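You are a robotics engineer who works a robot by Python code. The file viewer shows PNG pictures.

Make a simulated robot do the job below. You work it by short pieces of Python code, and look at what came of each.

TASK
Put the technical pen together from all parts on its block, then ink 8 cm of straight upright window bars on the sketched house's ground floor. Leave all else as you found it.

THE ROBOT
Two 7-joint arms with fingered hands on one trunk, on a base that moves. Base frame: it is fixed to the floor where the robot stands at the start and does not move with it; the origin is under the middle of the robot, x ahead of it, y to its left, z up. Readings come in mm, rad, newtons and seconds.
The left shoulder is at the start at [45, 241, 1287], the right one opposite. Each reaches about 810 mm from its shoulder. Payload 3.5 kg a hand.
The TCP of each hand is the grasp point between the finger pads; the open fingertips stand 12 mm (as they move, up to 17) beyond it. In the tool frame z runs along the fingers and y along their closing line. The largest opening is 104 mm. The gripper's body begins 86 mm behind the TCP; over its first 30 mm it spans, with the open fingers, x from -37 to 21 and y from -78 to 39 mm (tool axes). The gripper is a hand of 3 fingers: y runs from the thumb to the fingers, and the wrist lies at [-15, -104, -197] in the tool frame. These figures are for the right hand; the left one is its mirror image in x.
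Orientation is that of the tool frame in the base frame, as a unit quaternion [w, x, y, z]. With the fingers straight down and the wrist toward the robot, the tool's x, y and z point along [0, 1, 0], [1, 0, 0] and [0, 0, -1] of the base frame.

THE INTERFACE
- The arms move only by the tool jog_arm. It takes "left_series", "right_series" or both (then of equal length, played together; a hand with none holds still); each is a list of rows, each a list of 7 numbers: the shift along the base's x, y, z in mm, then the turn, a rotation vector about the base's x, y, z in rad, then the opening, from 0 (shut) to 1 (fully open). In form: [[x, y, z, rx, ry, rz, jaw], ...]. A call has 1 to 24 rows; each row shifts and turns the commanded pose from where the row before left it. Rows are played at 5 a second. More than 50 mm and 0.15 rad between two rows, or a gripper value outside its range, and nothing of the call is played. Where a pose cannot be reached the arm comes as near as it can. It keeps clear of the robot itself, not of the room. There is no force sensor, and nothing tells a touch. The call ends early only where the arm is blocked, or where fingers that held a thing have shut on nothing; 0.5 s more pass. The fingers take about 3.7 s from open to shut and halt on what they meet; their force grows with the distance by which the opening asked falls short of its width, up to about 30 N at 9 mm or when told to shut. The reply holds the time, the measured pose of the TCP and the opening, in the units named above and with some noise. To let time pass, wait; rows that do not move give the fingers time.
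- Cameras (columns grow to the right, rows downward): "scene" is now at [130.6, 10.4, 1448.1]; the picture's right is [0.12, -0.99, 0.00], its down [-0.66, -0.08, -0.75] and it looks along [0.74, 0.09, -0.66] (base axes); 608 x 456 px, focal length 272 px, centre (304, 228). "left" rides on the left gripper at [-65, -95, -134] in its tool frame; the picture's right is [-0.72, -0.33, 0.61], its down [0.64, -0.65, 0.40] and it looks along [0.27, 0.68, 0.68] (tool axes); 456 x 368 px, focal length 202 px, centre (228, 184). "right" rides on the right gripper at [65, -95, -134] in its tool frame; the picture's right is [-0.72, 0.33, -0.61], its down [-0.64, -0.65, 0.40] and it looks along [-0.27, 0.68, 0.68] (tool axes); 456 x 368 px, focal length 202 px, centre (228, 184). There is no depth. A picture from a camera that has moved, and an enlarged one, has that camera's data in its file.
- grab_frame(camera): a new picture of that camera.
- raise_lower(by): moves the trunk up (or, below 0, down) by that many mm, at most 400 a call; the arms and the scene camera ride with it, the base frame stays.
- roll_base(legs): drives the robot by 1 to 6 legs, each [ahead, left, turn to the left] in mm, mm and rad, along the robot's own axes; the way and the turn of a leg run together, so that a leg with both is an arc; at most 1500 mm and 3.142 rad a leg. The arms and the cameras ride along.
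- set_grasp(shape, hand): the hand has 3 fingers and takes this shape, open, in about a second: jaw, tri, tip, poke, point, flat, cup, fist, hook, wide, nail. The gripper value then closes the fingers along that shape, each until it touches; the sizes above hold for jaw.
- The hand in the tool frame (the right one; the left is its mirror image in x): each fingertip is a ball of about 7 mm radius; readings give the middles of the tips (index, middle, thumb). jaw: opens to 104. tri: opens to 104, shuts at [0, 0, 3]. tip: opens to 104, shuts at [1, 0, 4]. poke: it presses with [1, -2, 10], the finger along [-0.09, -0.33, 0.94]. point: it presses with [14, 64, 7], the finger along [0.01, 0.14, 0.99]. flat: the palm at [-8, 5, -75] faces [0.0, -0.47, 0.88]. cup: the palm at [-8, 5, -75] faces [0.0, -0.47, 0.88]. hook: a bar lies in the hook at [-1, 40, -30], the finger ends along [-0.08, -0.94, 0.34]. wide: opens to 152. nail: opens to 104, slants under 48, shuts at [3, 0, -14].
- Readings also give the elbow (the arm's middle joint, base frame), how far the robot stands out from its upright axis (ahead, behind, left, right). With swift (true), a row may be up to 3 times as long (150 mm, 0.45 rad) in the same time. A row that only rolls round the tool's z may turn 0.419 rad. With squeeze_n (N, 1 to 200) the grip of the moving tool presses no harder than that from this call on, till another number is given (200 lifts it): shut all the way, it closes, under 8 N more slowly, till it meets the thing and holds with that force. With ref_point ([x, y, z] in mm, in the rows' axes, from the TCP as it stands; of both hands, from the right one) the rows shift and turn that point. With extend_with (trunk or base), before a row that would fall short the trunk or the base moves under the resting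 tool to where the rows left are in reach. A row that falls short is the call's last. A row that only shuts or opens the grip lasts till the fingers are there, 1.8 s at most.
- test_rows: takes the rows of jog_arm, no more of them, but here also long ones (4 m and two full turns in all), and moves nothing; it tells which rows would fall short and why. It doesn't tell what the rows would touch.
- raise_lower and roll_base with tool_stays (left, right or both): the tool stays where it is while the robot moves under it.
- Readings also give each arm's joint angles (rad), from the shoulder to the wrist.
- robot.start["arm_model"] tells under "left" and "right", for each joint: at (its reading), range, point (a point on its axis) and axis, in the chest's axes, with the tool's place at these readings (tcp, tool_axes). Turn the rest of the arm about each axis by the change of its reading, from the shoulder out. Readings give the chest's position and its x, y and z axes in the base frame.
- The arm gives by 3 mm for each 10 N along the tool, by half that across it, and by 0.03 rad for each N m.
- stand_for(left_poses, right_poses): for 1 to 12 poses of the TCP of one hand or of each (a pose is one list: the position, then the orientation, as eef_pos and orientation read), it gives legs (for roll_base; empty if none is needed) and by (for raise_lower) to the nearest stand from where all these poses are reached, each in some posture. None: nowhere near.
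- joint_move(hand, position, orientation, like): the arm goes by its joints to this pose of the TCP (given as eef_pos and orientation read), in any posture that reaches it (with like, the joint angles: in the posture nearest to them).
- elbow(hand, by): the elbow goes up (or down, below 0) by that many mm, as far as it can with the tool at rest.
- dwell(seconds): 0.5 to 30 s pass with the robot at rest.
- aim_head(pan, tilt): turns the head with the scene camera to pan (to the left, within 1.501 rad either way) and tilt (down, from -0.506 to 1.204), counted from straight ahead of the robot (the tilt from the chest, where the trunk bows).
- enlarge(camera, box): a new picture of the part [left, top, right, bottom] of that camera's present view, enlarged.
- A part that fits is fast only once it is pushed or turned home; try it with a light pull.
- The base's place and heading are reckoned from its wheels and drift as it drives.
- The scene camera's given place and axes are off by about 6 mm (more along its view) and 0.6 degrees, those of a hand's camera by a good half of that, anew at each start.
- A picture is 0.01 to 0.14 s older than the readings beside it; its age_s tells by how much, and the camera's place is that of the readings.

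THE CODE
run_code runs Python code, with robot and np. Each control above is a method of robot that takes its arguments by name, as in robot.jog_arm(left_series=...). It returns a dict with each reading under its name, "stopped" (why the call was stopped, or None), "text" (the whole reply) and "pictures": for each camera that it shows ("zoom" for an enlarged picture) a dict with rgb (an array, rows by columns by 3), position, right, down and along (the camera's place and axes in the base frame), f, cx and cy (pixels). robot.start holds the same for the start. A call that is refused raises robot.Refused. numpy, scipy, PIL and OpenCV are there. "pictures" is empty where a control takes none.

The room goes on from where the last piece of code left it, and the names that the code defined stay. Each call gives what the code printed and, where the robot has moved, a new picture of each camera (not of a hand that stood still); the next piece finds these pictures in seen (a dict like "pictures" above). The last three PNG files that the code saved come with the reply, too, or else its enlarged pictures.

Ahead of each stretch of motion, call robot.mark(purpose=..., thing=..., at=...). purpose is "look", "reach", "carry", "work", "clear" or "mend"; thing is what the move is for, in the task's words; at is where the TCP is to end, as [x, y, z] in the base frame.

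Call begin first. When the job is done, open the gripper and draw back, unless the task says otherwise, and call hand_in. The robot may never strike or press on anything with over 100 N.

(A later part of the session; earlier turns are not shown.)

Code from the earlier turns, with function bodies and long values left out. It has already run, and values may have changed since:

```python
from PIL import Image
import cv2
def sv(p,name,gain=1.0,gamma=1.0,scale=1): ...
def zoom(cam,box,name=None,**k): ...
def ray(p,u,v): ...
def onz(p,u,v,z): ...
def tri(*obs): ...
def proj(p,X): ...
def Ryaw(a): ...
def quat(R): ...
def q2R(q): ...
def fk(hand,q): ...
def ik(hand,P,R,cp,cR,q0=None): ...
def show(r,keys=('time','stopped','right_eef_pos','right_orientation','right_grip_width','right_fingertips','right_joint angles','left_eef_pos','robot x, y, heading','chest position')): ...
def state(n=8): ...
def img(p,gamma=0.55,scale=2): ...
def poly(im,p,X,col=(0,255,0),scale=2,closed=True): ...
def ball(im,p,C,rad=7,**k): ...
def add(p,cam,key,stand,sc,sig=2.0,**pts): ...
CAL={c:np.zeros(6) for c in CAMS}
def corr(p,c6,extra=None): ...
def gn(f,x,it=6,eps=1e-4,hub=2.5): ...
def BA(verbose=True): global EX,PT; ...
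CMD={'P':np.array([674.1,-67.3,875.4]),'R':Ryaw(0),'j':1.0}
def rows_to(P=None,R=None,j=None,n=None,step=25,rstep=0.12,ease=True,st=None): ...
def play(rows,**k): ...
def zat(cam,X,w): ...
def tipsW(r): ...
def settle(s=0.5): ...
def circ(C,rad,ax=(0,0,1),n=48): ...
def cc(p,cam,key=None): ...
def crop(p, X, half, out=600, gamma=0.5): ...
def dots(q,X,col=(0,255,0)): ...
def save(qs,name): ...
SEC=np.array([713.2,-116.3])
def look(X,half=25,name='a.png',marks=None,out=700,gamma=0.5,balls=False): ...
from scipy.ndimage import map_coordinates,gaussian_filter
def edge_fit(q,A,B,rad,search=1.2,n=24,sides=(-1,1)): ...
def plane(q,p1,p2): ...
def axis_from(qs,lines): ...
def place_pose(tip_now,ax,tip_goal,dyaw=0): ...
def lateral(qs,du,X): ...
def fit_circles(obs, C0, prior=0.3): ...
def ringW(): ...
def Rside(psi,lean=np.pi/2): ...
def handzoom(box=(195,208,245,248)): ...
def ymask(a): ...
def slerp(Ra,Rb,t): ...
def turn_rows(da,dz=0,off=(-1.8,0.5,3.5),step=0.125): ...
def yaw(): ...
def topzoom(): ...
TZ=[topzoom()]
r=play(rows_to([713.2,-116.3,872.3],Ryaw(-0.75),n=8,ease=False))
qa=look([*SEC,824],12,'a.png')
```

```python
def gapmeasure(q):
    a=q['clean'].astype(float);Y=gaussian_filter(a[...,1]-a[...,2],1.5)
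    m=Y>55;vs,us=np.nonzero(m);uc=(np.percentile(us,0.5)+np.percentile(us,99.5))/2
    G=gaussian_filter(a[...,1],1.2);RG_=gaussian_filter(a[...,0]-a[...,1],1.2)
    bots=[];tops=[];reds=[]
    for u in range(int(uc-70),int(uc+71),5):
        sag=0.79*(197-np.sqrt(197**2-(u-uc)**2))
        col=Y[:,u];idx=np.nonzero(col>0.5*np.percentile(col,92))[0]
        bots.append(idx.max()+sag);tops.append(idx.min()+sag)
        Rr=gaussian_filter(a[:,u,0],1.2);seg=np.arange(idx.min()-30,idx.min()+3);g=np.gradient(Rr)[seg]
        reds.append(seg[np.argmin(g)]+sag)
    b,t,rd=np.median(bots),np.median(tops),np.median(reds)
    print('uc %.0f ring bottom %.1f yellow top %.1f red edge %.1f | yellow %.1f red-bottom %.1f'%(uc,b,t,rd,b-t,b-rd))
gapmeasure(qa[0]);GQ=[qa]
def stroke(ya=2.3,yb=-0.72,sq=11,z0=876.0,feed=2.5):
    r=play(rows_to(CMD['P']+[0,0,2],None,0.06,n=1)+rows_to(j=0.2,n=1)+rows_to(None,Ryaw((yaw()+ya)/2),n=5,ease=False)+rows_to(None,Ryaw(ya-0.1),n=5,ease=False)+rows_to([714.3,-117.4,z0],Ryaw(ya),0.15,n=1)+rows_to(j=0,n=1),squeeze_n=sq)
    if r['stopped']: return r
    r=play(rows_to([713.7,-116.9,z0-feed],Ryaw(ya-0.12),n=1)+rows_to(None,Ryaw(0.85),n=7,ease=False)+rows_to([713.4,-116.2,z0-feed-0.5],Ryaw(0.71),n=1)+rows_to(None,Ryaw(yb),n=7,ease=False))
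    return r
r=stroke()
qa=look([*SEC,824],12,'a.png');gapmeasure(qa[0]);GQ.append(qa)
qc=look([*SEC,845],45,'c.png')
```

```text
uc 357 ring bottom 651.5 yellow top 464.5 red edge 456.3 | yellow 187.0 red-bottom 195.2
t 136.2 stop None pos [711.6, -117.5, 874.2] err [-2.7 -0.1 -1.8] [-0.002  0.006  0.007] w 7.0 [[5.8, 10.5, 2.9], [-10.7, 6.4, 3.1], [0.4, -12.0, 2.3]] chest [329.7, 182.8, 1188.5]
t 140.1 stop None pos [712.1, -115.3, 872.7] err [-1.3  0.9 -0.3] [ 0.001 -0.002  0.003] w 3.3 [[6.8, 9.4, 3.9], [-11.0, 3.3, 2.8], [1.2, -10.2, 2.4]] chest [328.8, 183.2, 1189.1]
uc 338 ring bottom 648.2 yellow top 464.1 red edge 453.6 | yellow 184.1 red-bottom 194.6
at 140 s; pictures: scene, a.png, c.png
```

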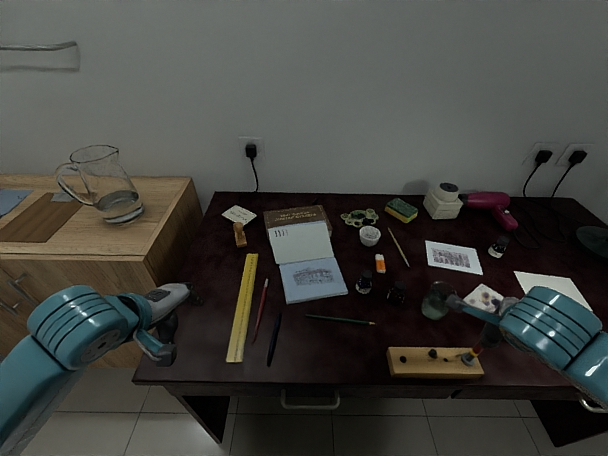

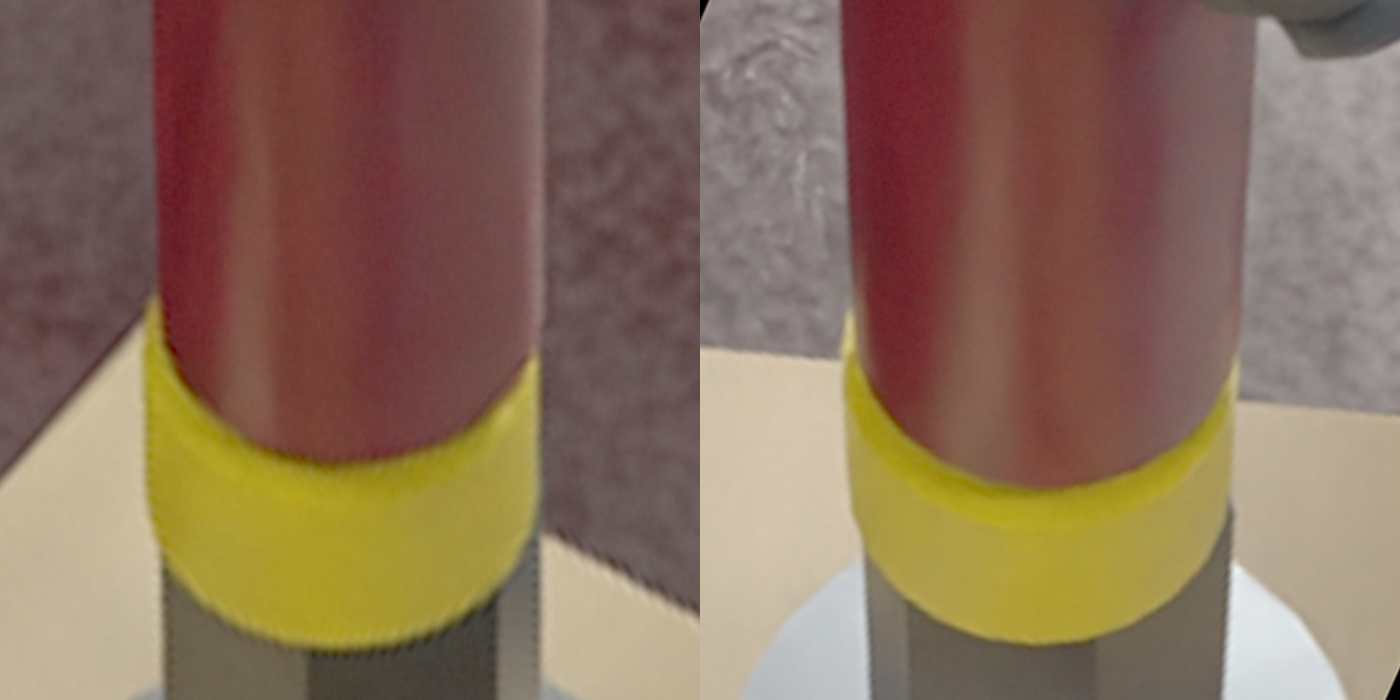

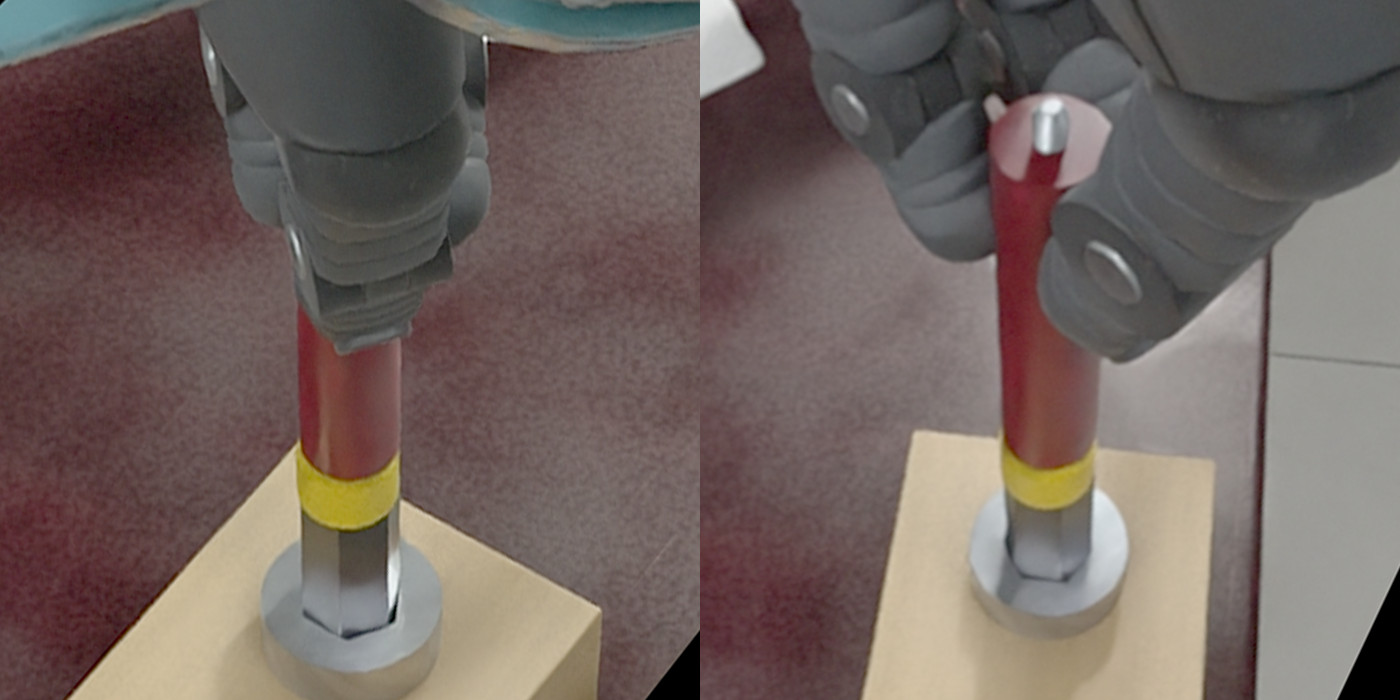

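```python
def stroke(ya=2.45,yb=-0.88,sq=11,z0=875.5,feed=2.5):
    r=play(rows_to(CMD['P']+[0,0,2],None,0.06,n=1)+rows_to(j=0.2,n=1)+rows_to(None,Ryaw((yaw()+ya)/2),n=5,ease=False)+rows_to(None,Ryaw(ya-0.12),0.17,n=5,ease=False)+rows_to([714.5,-117.4,z0],Ryaw(ya),0.13,n=1)+rows_to(j=0,n=1),squeeze_n=sq)
    if r['stopped']: return r
    r=play(rows_to([713.8,-116.9,z0-feed],Ryaw(ya-0.12),n=1)+rows_to(None,Ryaw(0.85),n=7,ease=False)+rows_to([713.6,-116.4,z0-feed-0.5],Ryaw(0.71),n=1)+rows_to(None,Ryaw(yb),n=8,ease=False))
    return r
for k in range(2):
    r=stroke()
    qa=look([*SEC,824],12,'ab'[k]+'.png');gapmeasure(qa[0]);GQ.append(qa)
    if r['stopped'] or np.abs(r['right_eef_pos']-CMD['P']).max()>3.5: break
qc=look([*SEC,845],45,'c.png')
```

```text
t 145.5 stop None pos [713.4, -117.9, 874.6] err [-1.1 -0.5 -0.9] [-0.    -0.004  0.005] w 3.7 [[6.6, 12.3, 4.0], [-11.0, 0.6, 1.8], [-0.4, -8.8, 2.0]] chest [328.8, 183.2, 1189.2]
t 149.4 stop None pos [714.5, -115.3, 873.4] err [0.9 1.1 0.9] [ 0.005 -0.002  0.007] w 4.2 [[7.3, 11.4, 3.7], [-11.0, 0.6, 1.8], [-0.4, -8.8, 2.0]] chest [328.8, 183.2, 1188.7]
uc 316 ring bottom 641.3 yellow top 459.0 red edge 453.0 | yellow 182.3 red-bottom 188.3
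t 154.6 stop None pos [713.4, -117.0, 874.5] err [-1.1  0.4 -1. ] [-0.001 -0.003  0.005] w 5.1 [[5.3, 8.6, 4.1], [-11.4, 6.6, 3.3], [-0.2, -10.9, 3.4]] chest [329.0, 183.1, 1188.7]
t 158.5 stop None pos [712.2, -115.5, 873.2] err [-1.4  0.9  0.7] [-0.001 -0.003  0.001] w 4.5 [[5.3, 8.6, 4.1], [-11.4, 6.6, 3.3], [-0.1, -10.9, 2.1]] chest [329.1, 183.4, 1188.7]
uc 348 ring bottom 652.1 yellow top 479.2 red edge 471.2 | yellow 172.9 red-bottom 180.9
at 158 s; pictures: scene, right, a.png, b.png, c.png
```

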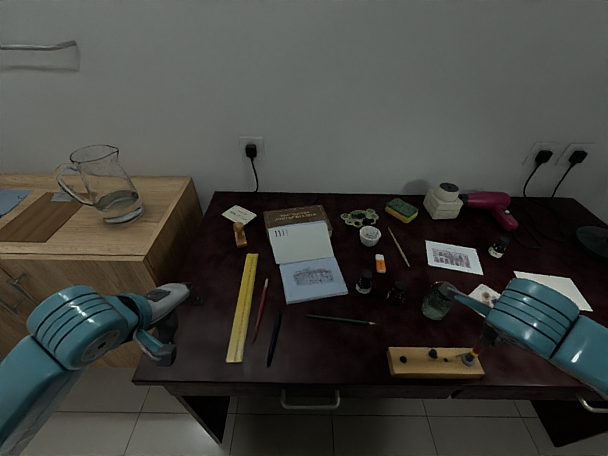

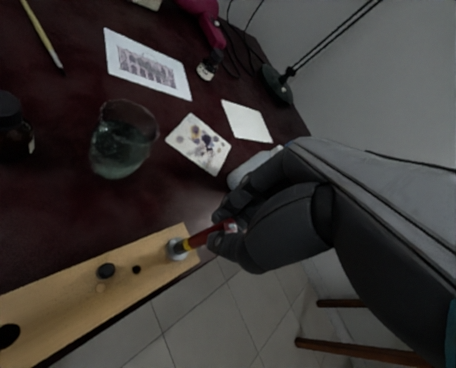

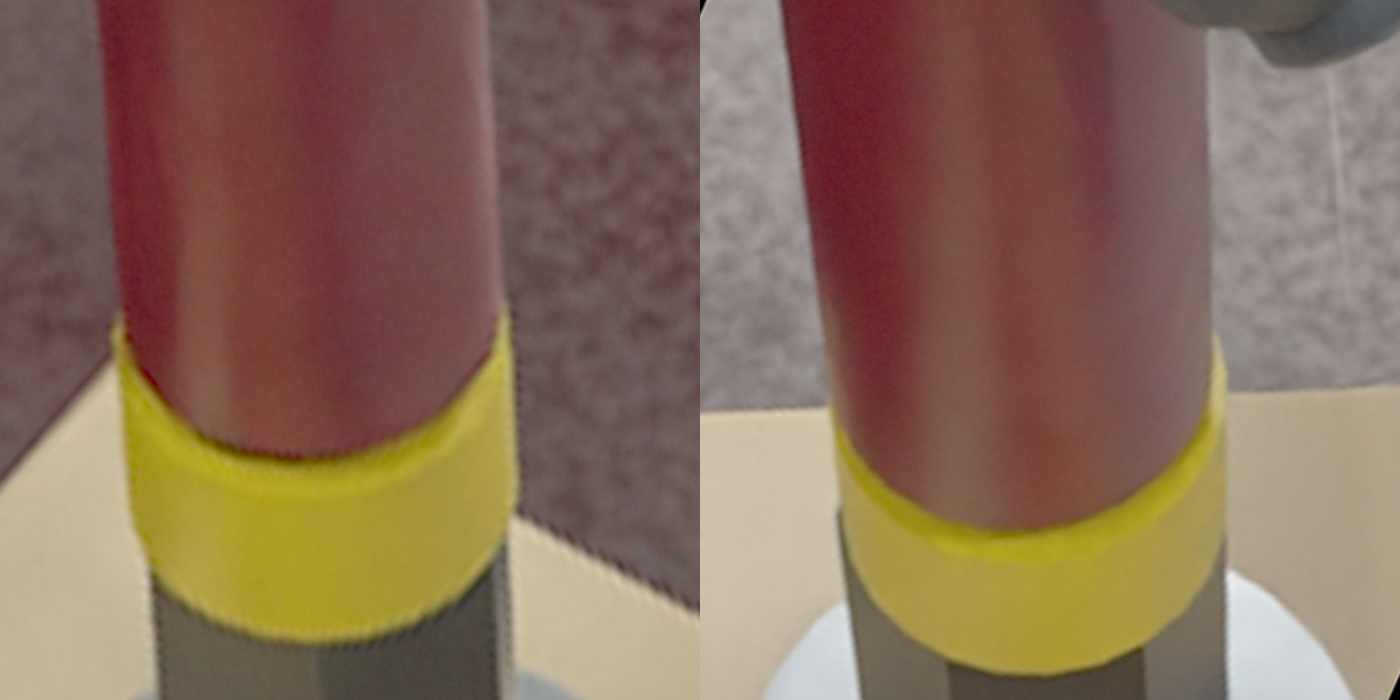

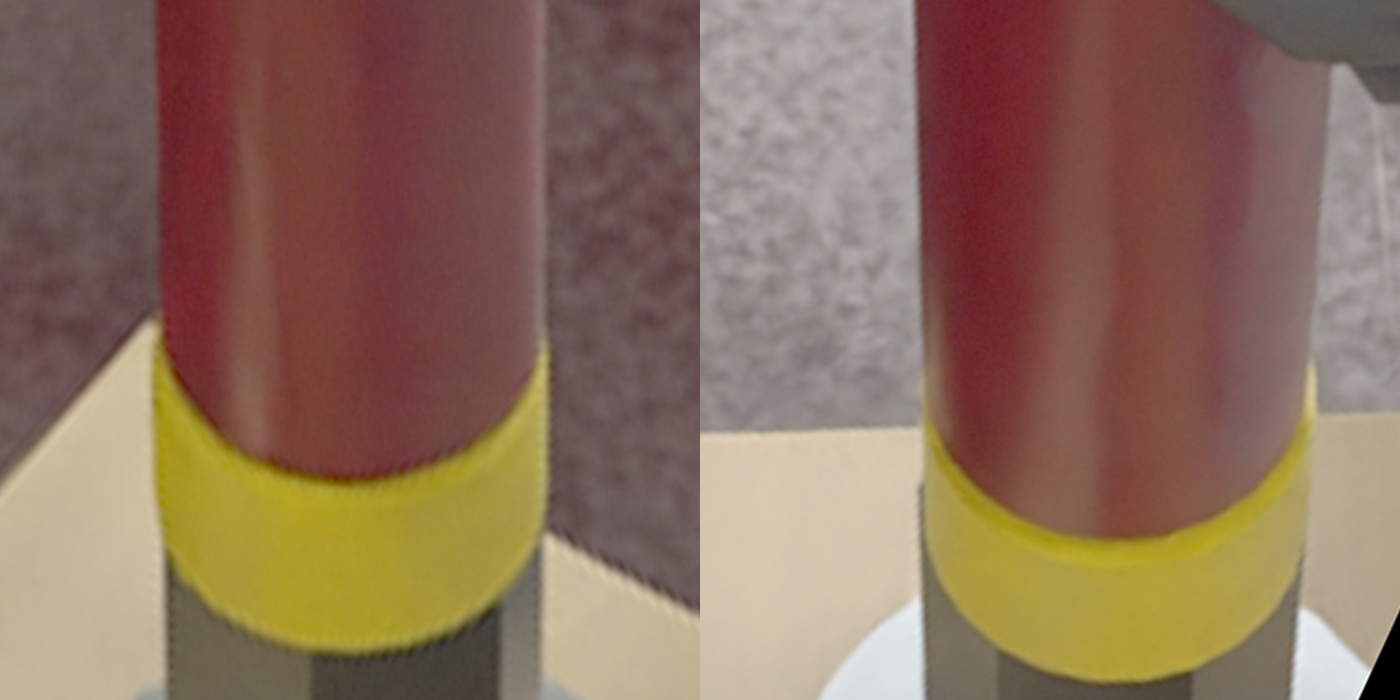

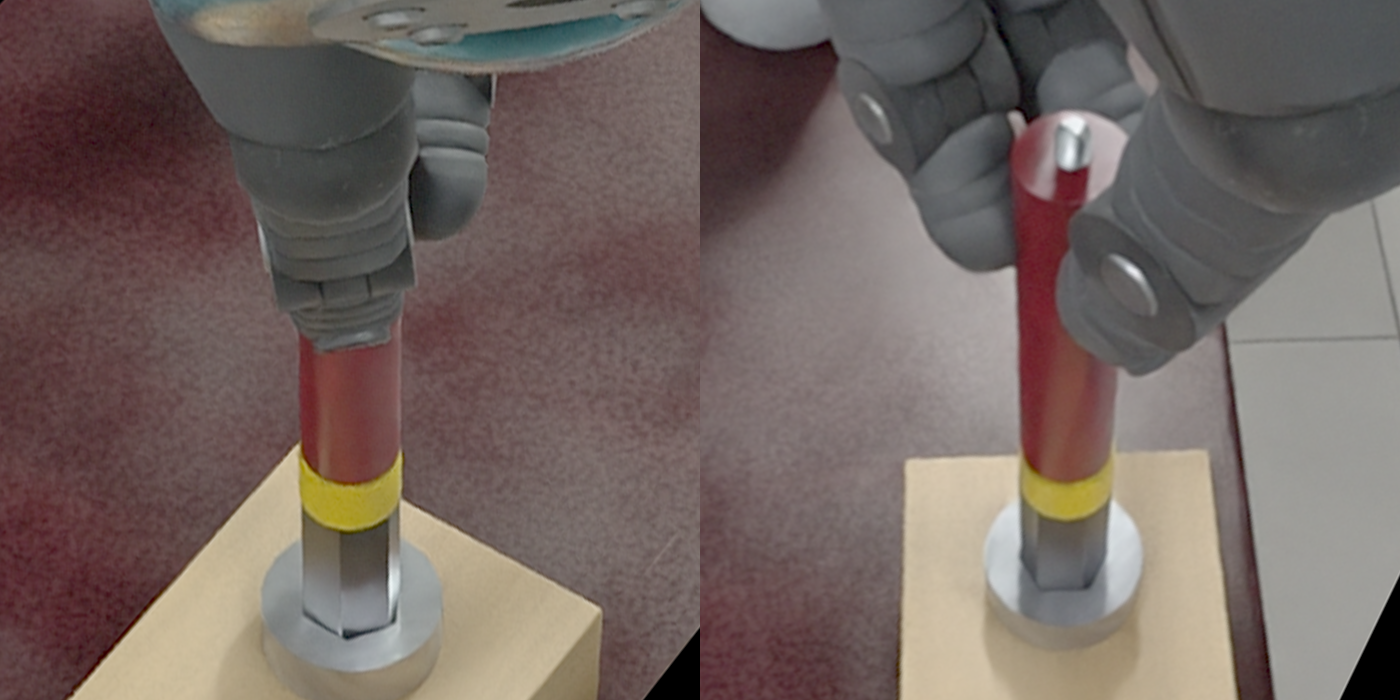

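```python
for k in range(2):
    r=stroke(z0=875)
    qa=look([*SEC,824],12,'ab'[k]+'.png');gapmeasure(qa[0]);gapmeasure(qa[1]);GQ.append(qa)
    if r['stopped'] or np.abs(r['right_eef_pos']-CMD['P']).max()>3.5: break
qc=look([*SEC,845],45,'c.png')
print()
for q in GQ: gapmeasure(q[1])
```

```text
t 163.4 stop None pos [712.5, -117.2, 874.1] err [-2.   0.2 -0.9] [0.    0.    0.005] w 4.4 [[6.8, 6.8, 3.9], [-10.4, 7.1, 3.0], [0.1, -11.6, 2.6]] chest [329.0, 183.1, 1188.6]
t 167.3 stop None pos [712.8, -116.4, 873.2] err [-0.8  0.   1.2] [ 0.003 -0.003  0.01 ] w 1.5 [[7.2, 6.2, 3.8], [-11.0, 6.2, 3.6], [0.2, -10.3, 2.4]] chest [328.6, 183.2, 1188.8]
uc 370 ring bottom 661.1 yellow top 494.1 red edge 484.8 | yellow 167.0 red-bottom 176.2
uc 412 ring bottom 676.2 yellow top 537.3 red edge 533.8 | yellow 138.9 red-bottom 142.4
t 172.6 stop None pos [714.1, -117.5, 873.6] err [-0.4 -0.1 -1.4] [ 0.005 -0.002  0.003] w 8.7 [[6.4, 12.8, 3.4], [-11.2, 5.4, 3.0], [-0.2, -8.6, 2.1]] chest [329.7, 183.5, 1189.6]
t 176.6 stop None pos [712.8, -116.1, 872.6] err [-0.8  0.3  0.6] [ 0.001 -0.002  0.005] w 4.9 [[5.9, 12.4, 4.5], [-10.5, 3.2, 2.7], [-0.9, -8.0, 2.0]] chest [329.3, 182.8, 1188.5]
uc 350 ring bottom 631.5 yellow top 462.5 red edge 455.4 | yellow 169.0 red-bottom 176.1
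uc 384 ring bottom 654.2 yellow top 515.0 red edge 511.3 | yellow 139.2 red-bottom 142.9

uc 373 ring bottom 668.4 yellow top 509.0 red edge 497.2 | yellow 159.4 red-bottom 171.2
uc 336 ring bottom 643.2 yellow top 488.2 red edge 474.8 | yellow 155.0 red-bottom 168.4
uc 330 ring bottom 674.3 yellow top 529.2 red edge 515.9 | yellow 145.1 red-bottom 158.4
uc 418 ring bottom 681.9 yellow top 538.0 red edge 523.2 | yellow 143.9 red-bottom 158.7
uc 412 ring bottom 676.2 yellow top 537.3 red edge 533.8 | yellow 138.9 red-bottom 142.4
uc 384 ring bottom 654.2 yellow top 515.0 red edge 511.3 | yellow 139.2 red-bottom 142.9
at 178 s; pictures: scene, a.png, b.png, c.png
```

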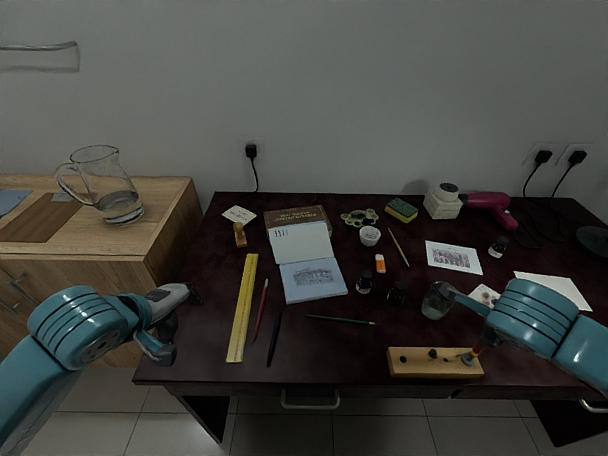

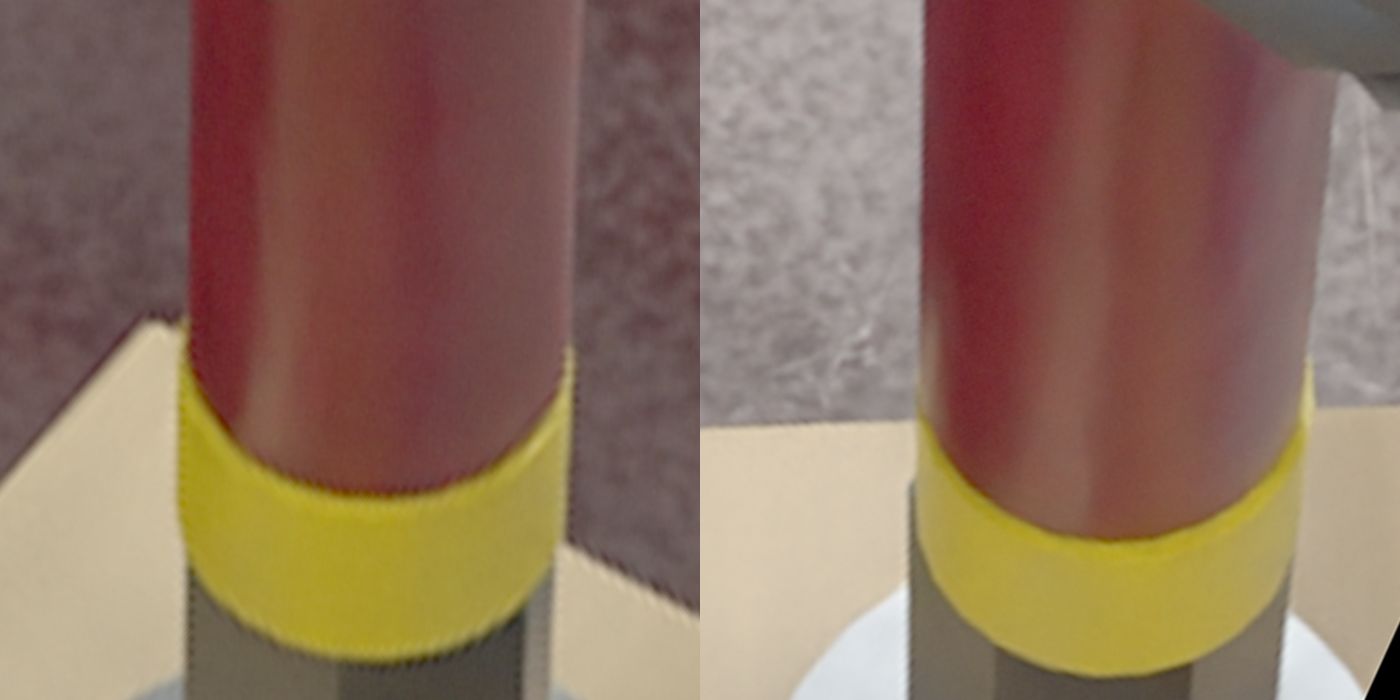

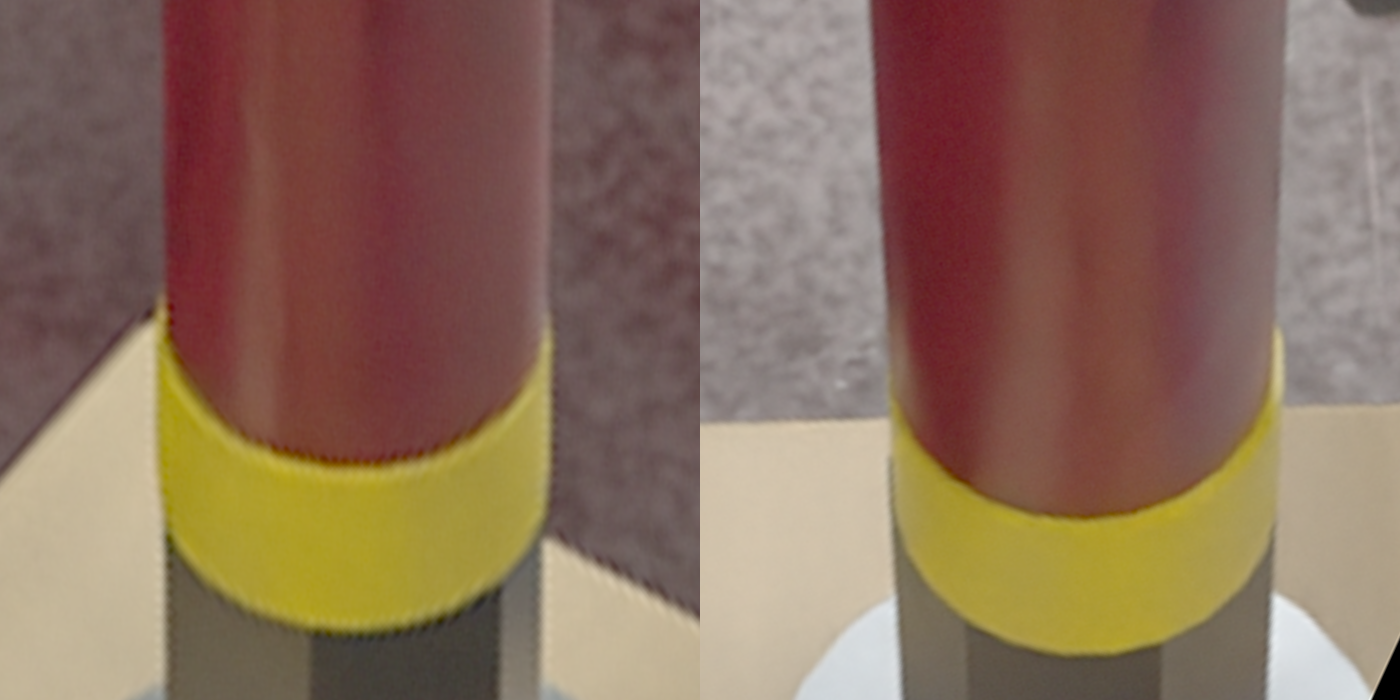

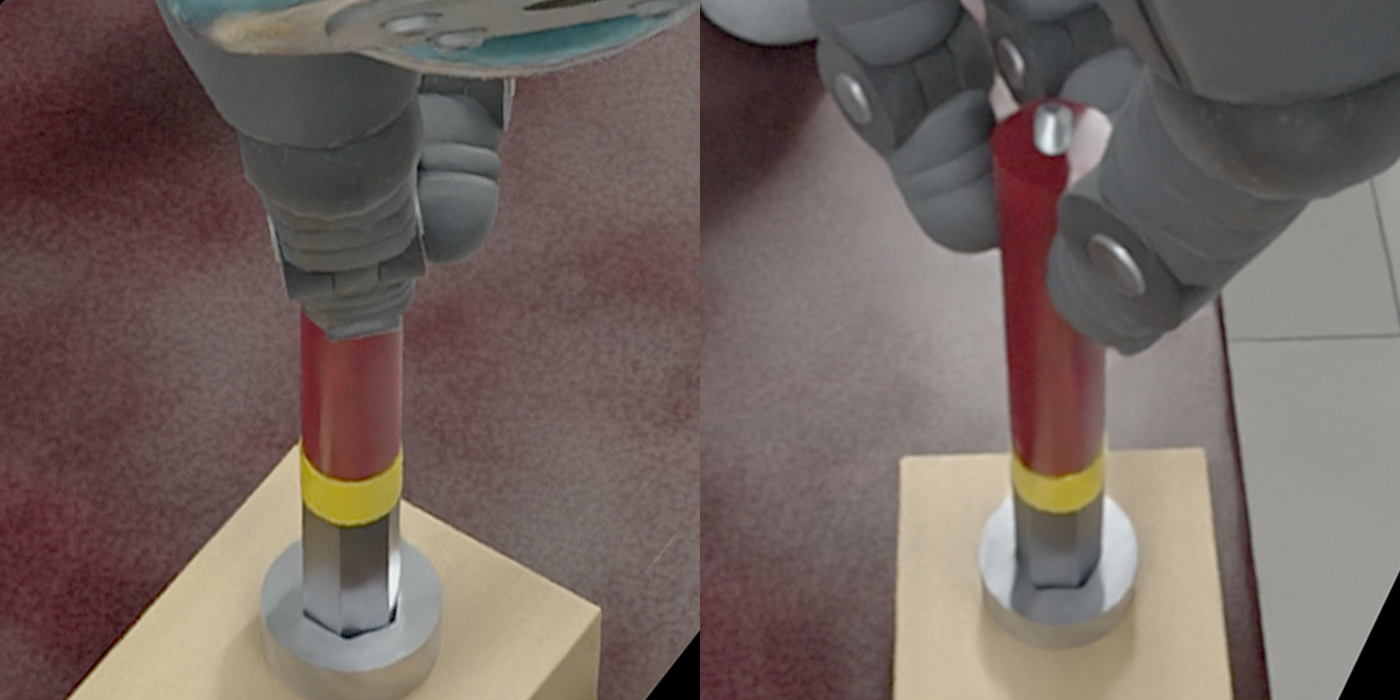

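```python
def windback(ya=2.45,sq=11,z0=875):
    return play(rows_to(CMD['P']+[0,0,2],None,0.06,n=1)+rows_to(j=0.2,n=1)+rows_to(None,Ryaw((yaw()+ya)/2),n=5,ease=False)+rows_to(None,Ryaw(ya-0.12),0.17,n=5,ease=False)+rows_to([714.2,-117.4,z0],Ryaw(ya),0.13,n=1)+rows_to(j=0,n=1),squeeze_n=sq)
r=windback(sq=16)
qa=look([*SEC,824],12,'a.png');gapmeasure(qa[0]);gapmeasure(qa[1]);GO=[qa]
qc=look([*SEC,845],45,'c.png')
TZ=[[topzoom() for _ in range(3)]]
Image.fromarray(img(TZ[0][0],0.5,2.5)).save('b.png')
```

```text
t 186.2 stop None pos [713.6, -116.6, 873.5] err [-0.6  0.8 -1.5] [-0.    -0.004  0.005] w 7.8 [[5.7, 10.2, 4.3], [-11.7, 3.8, 3.1], [1.0, -10.7, 2.4]] chest [329.5, 182.6, 1188.7]
uc 365 ring bottom 652.8 yellow top 491.2 red edge 483.1 | yellow 161.6 red-bottom 169.7
uc 432 ring bottom 657.1 yellow top 543.1 red edge 536.0 | yellow 114.0 red-bottom 121.1
at 186 s; pictures: scene, right, a.png, c.png, b.png
```

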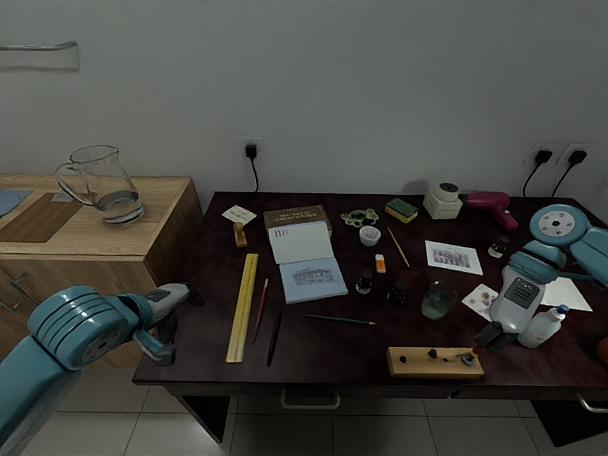

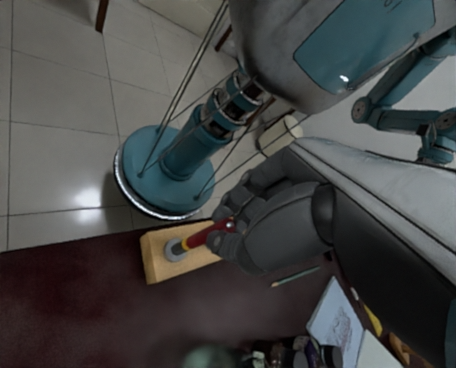

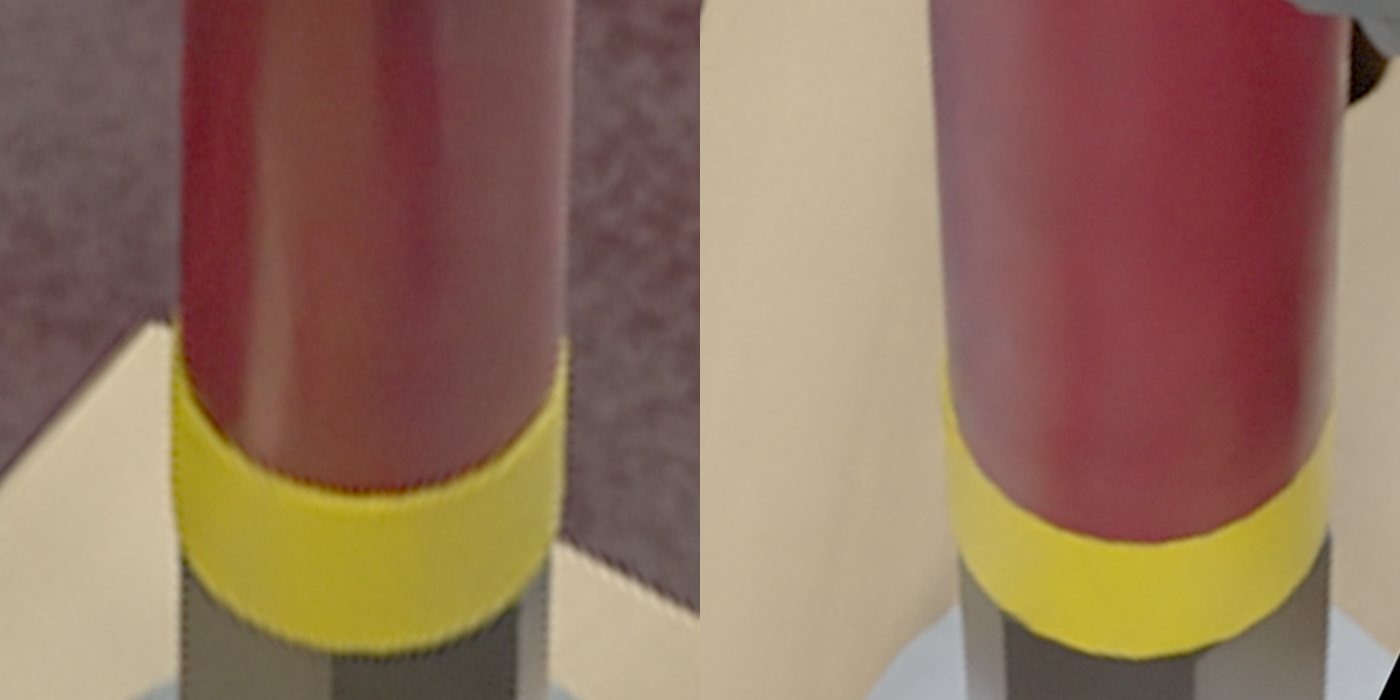

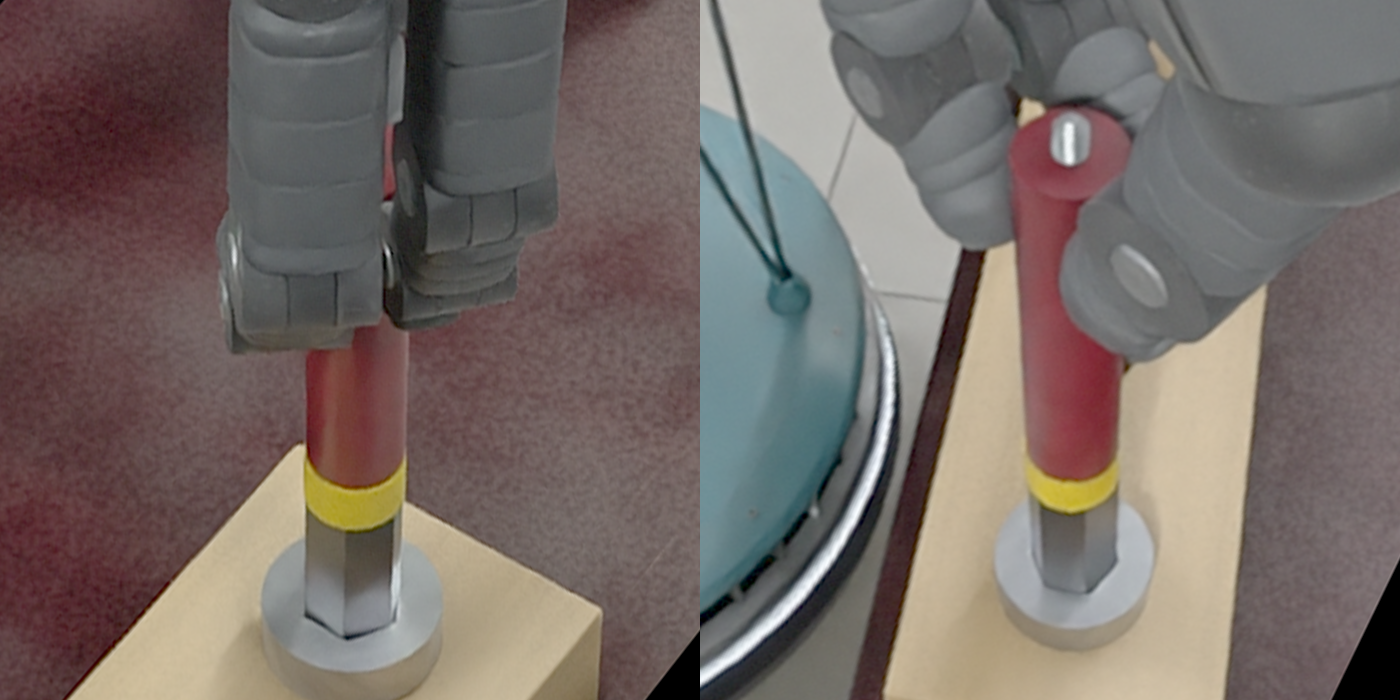

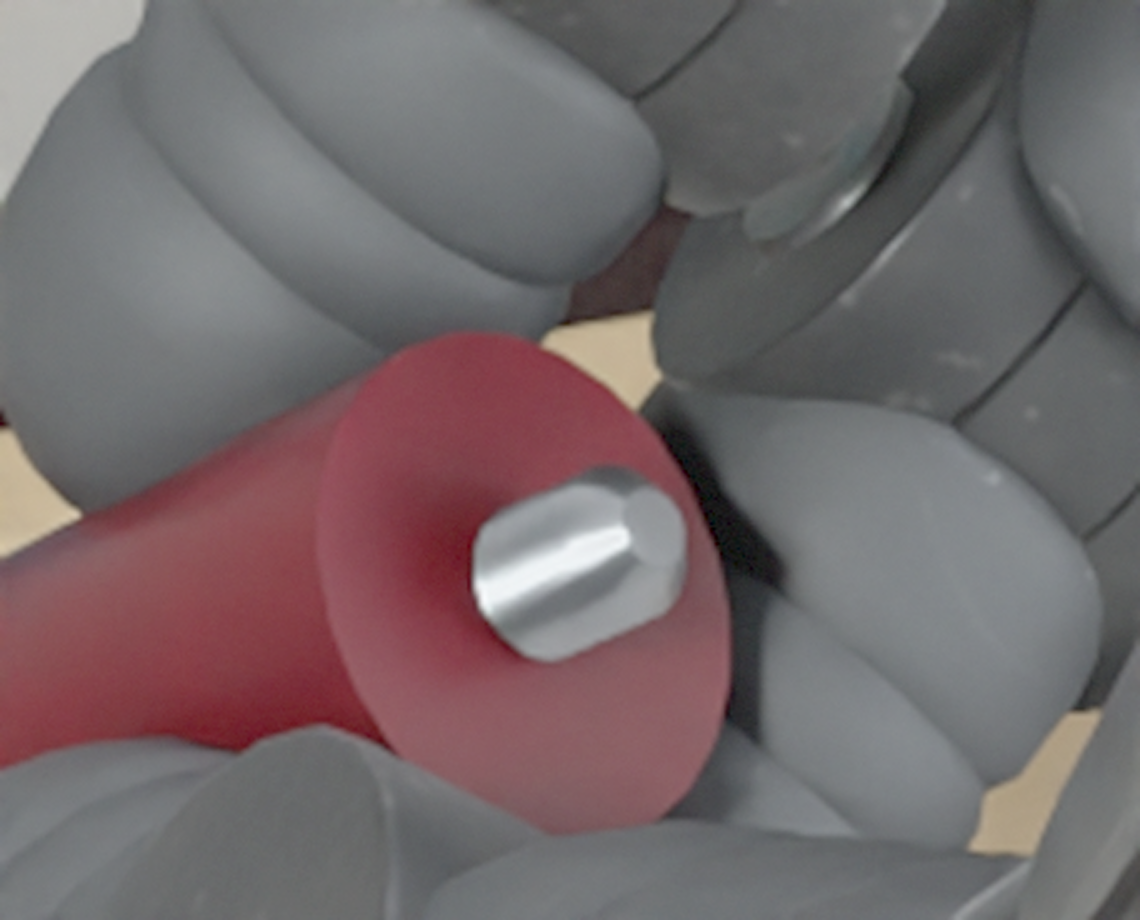

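```python
TY=[yaw()]
r=play(rows_to([713.7,-117.0,873],Ryaw(2.33),n=1)+rows_to(None,Ryaw(1.0),n=7,ease=False))
TZ.append([topzoom() for _ in range(3)]);TY.append(yaw())
qb=look([*SEC,824],12,'a.png');gapmeasure(qb[0]);gapmeasure(qb[1])
r=play(rows_to(None,Ryaw(0.8),n=2,ease=False))
TZ.append([topzoom() for _ in range(3)]);TY.append(yaw())
qc=look([*SEC,845],45,'c.png')
def ortho(p,C,ex,ey,half,res,gamma=0.6):
    hx,hy=(half,half) if np.isscalar(half) else half
    gx=(np.arange(int(2*hx*res))+.5)/res-hx;gy=(np.arange(int(2*hy*res))+.5)/res-hy
    X=np.array(C)+gx[None,:,None]*np.array(ex)-gy[:,None,None]*np.array(ey)
    d=X-p['position'];z=d@p['along'];mu=p['cx']+p['f']*(d@p['right'])/z-.5;mv=p['cy']+p['f']*(d@p['down'])/z-.5
    a=((p['rgb'].astype(np.float32)/255)**gamma*255)
    return cv2.remap(a,mu.astype(np.float32),mv.astype(np.float32),cv2.INTER_CUBIC)
OR=[np.mean([ortho(corr(p,CAL['right']),[713.3,-116.6,883],[0,-1,0],[1,0,0],10,25) for p in T],0) for T in TZ]
Image.fromarray(np.clip(np.hstack(OR),0,255).astype(np.uint8)).save('b.png')
```

```text
t 188.3 stop None pos [712.4, -116.1, 873.1] err [-1.3  0.9  0.1] [-0.005  0.004  0.003] w 3.2 [[6.3, 7.7, 2.6], [-11.6, 1.7, 2.5], [-5.4, -8.6, 1.4]] chest [330.0, 182.6, 1188.2]
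uc 325 ring bottom 657.5 yellow top 496.7 red edge 489.1 | yellow 160.7 red-bottom 168.3
uc 378 ring bottom 611.0 yellow top 483.0 red edge 466.0 | yellow 128.0 red-bottom 145.0
t 189.4 stop None pos [712.0, -116.5, 873.2] err [-1.7  0.5  0.2] [-0.002  0.001  0.011] w 3.9 [[6.3, 7.7, 2.6], [-11.6, 1.7, 2.5], [-3.9, -7.4, 0.9]] chest [329.9, 182.7, 1188.2]
at 189 s; pictures: scene, right, a.png, c.png, b.png
```

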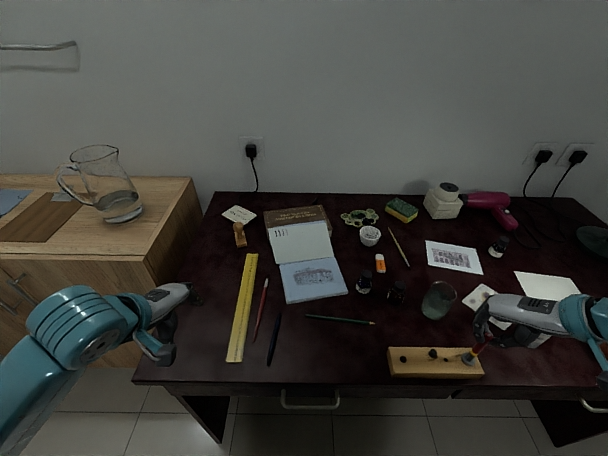

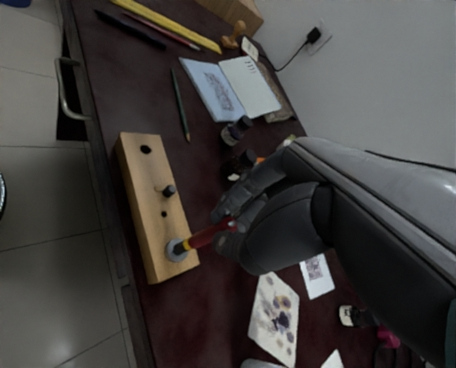

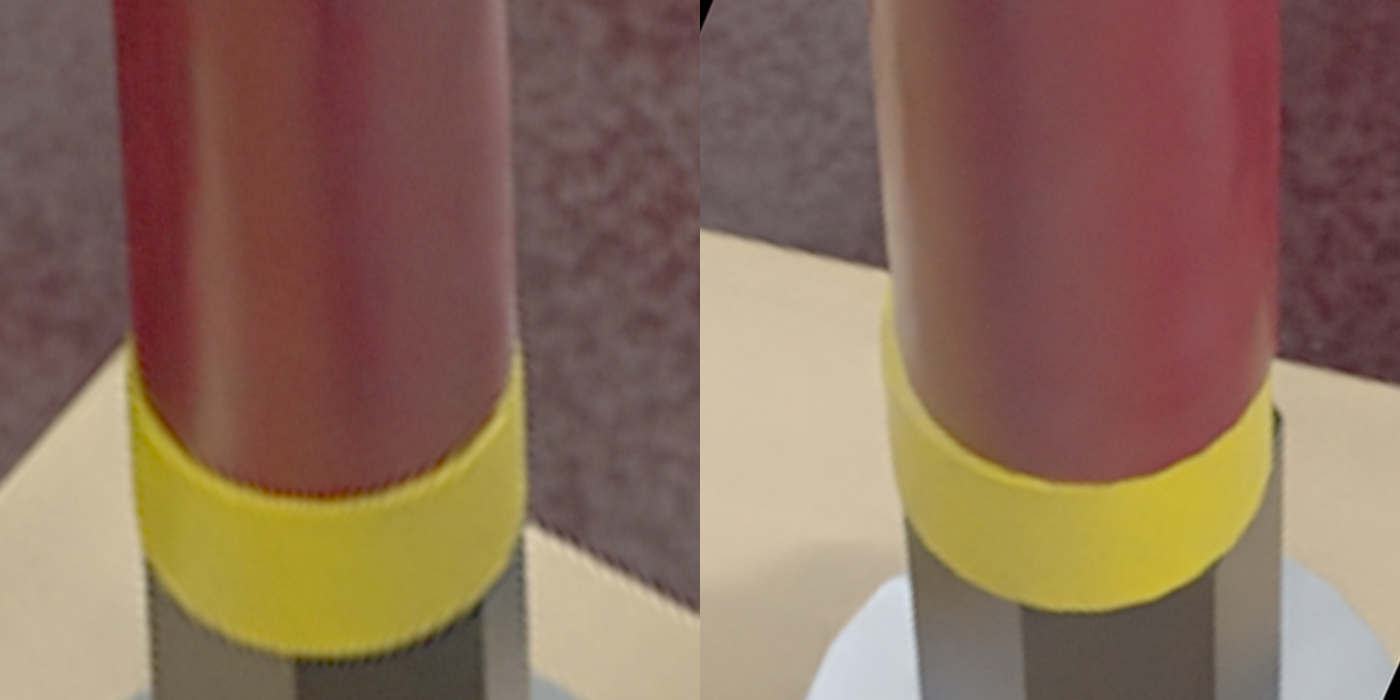

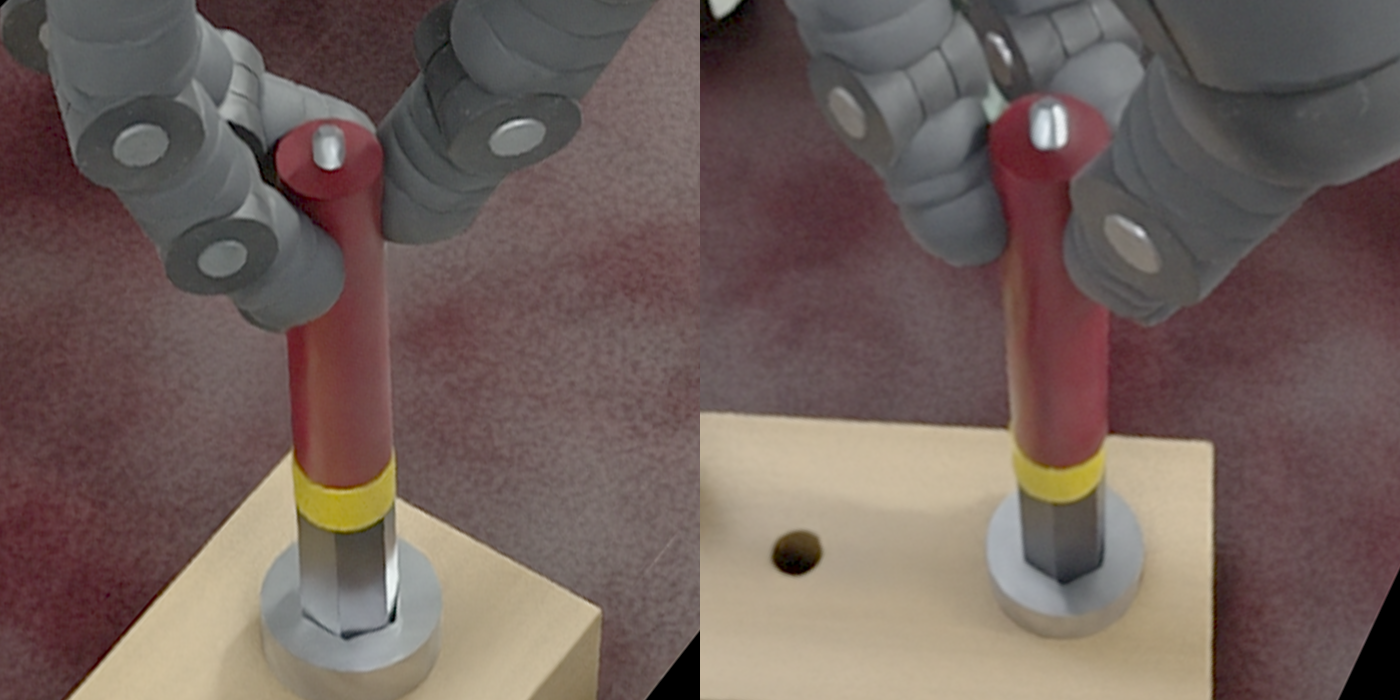

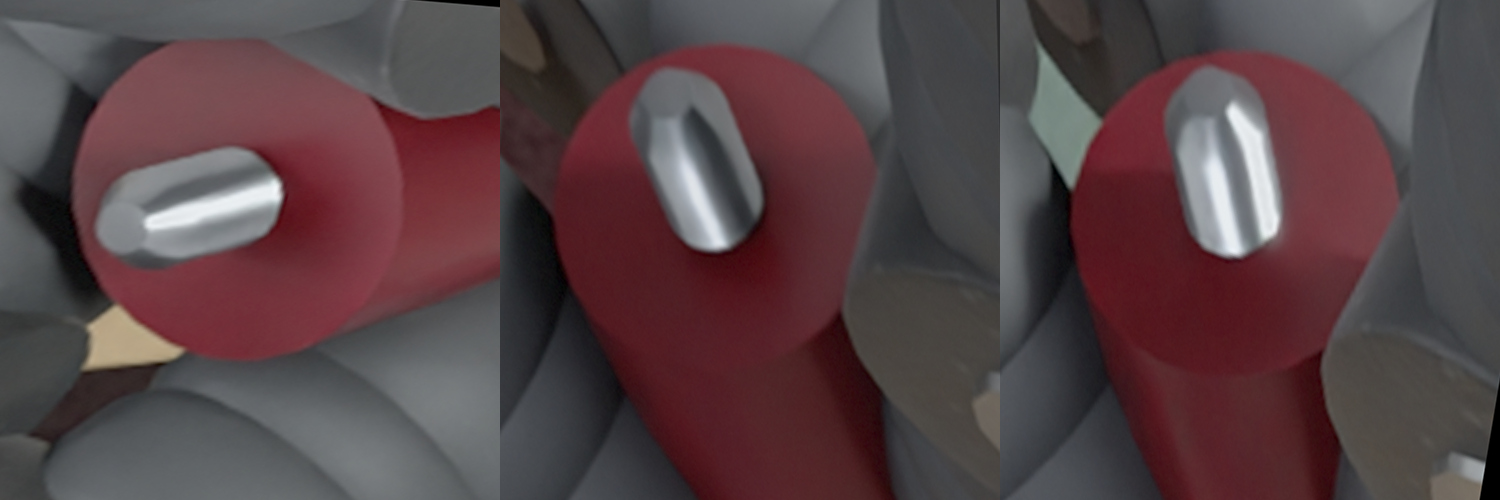

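```python
def phase(im,c0,r0,a0,a1,Ns,search=10):
    im=gaussian_filter(im,(1.2,1.2,0));c=np.array(c0,float)
    for it in range(3):
        A=np.radians(np.linspace(a0,a1,160));rr=np.linspace(r0-search,r0+search,81);R=[]
        for a in A:
            val=np.stack([map_coordinates(im[...,k],[c[1]-rr*np.sin(a)-.5,c[0]+rr*np.cos(a)-.5],order=1) for k in range(3)],-1)
            g=np.linalg.norm(np.gradient(val,axis=0),axis=1)**3;R.append((g*rr).sum()/g.sum())
        R=np.array(R);M=np.c_[np.ones_like(A),np.cos(A),np.sin(A)];x=np.linalg.lstsq(M,R,rcond=None)[0]
        c+=[x[1],-x[2]];r0=x[0];search=6
    out=[]
    for N in Ns:
        M2=np.c_[M,np.cos(2*A),np.sin(2*A),np.cos(N*A),np.sin(N*A)];x=np.linalg.lstsq(M2,R,rcond=None)[0]
        out.append((N,round(float(np.hypot(x[-2],x[-1])),2),round(float(np.degrees(np.arctan2(x[-1],x[-2]))/N%(360/N)),1)))
    print(c.round(1),round(r0,1),out)
for im,c,am in zip(OR,[(238,194),(217,206),(235,212)],[15,-68,-80]):
    phase(im,c,46,am-80,am+80,[8,10,12,14,16])
for im,c,am in zip(OR,[(238,194),(217,206),(235,212)],[15,-68,-80]):
    phase(im,c,163,am+100,am+255,[16,20,24,28,32])
```

```text
[232.3 197.2] 49.1 [(8, 0.39, 9.4), (10, 0.04, 30.0), (12, 0.04, 6.1), (14, 0.12, 20.7), (16, 0.31, 19.4)]
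[213.3 201.7] 48.5 [(8, 0.31, 23.4), (10, 0.05, 29.7), (12, 0.07, 3.2), (14, 0.16, 6.1), (16, 0.11, 19.0)]
[233.2 209.2] 47.2 [(8, 0.55, 16.6), (10, 0.27, 14.9), (12, 0.07, 1.3), (14, 0.37, 23.7), (16, 0.2, 11.5)]
[238.9 193. ] 165.8 [(16, 0.02, 15.6), (20, 0.13, 3.5), (24, 0.42, 6.3), (28, 0.08, 0.1), (32, 0.14, 4.7)]
[219.9 210.9] 166.1 [(16, 0.13, 1.9), (20, 0.24, 17.5), (24, 0.47, 13.4), (28, 0.11, 12.5), (32, 0.18, 0.0)]
[237.9 216. ] 165.4 [(16, 0.46, 12.9), (20, 0.28, 14.1), (24, 0.51, 5.6), (28, 0.13, 5.0), (32, 0.13, 5.7)]
at 189 s; pictures: none, as the robot has not moved
```

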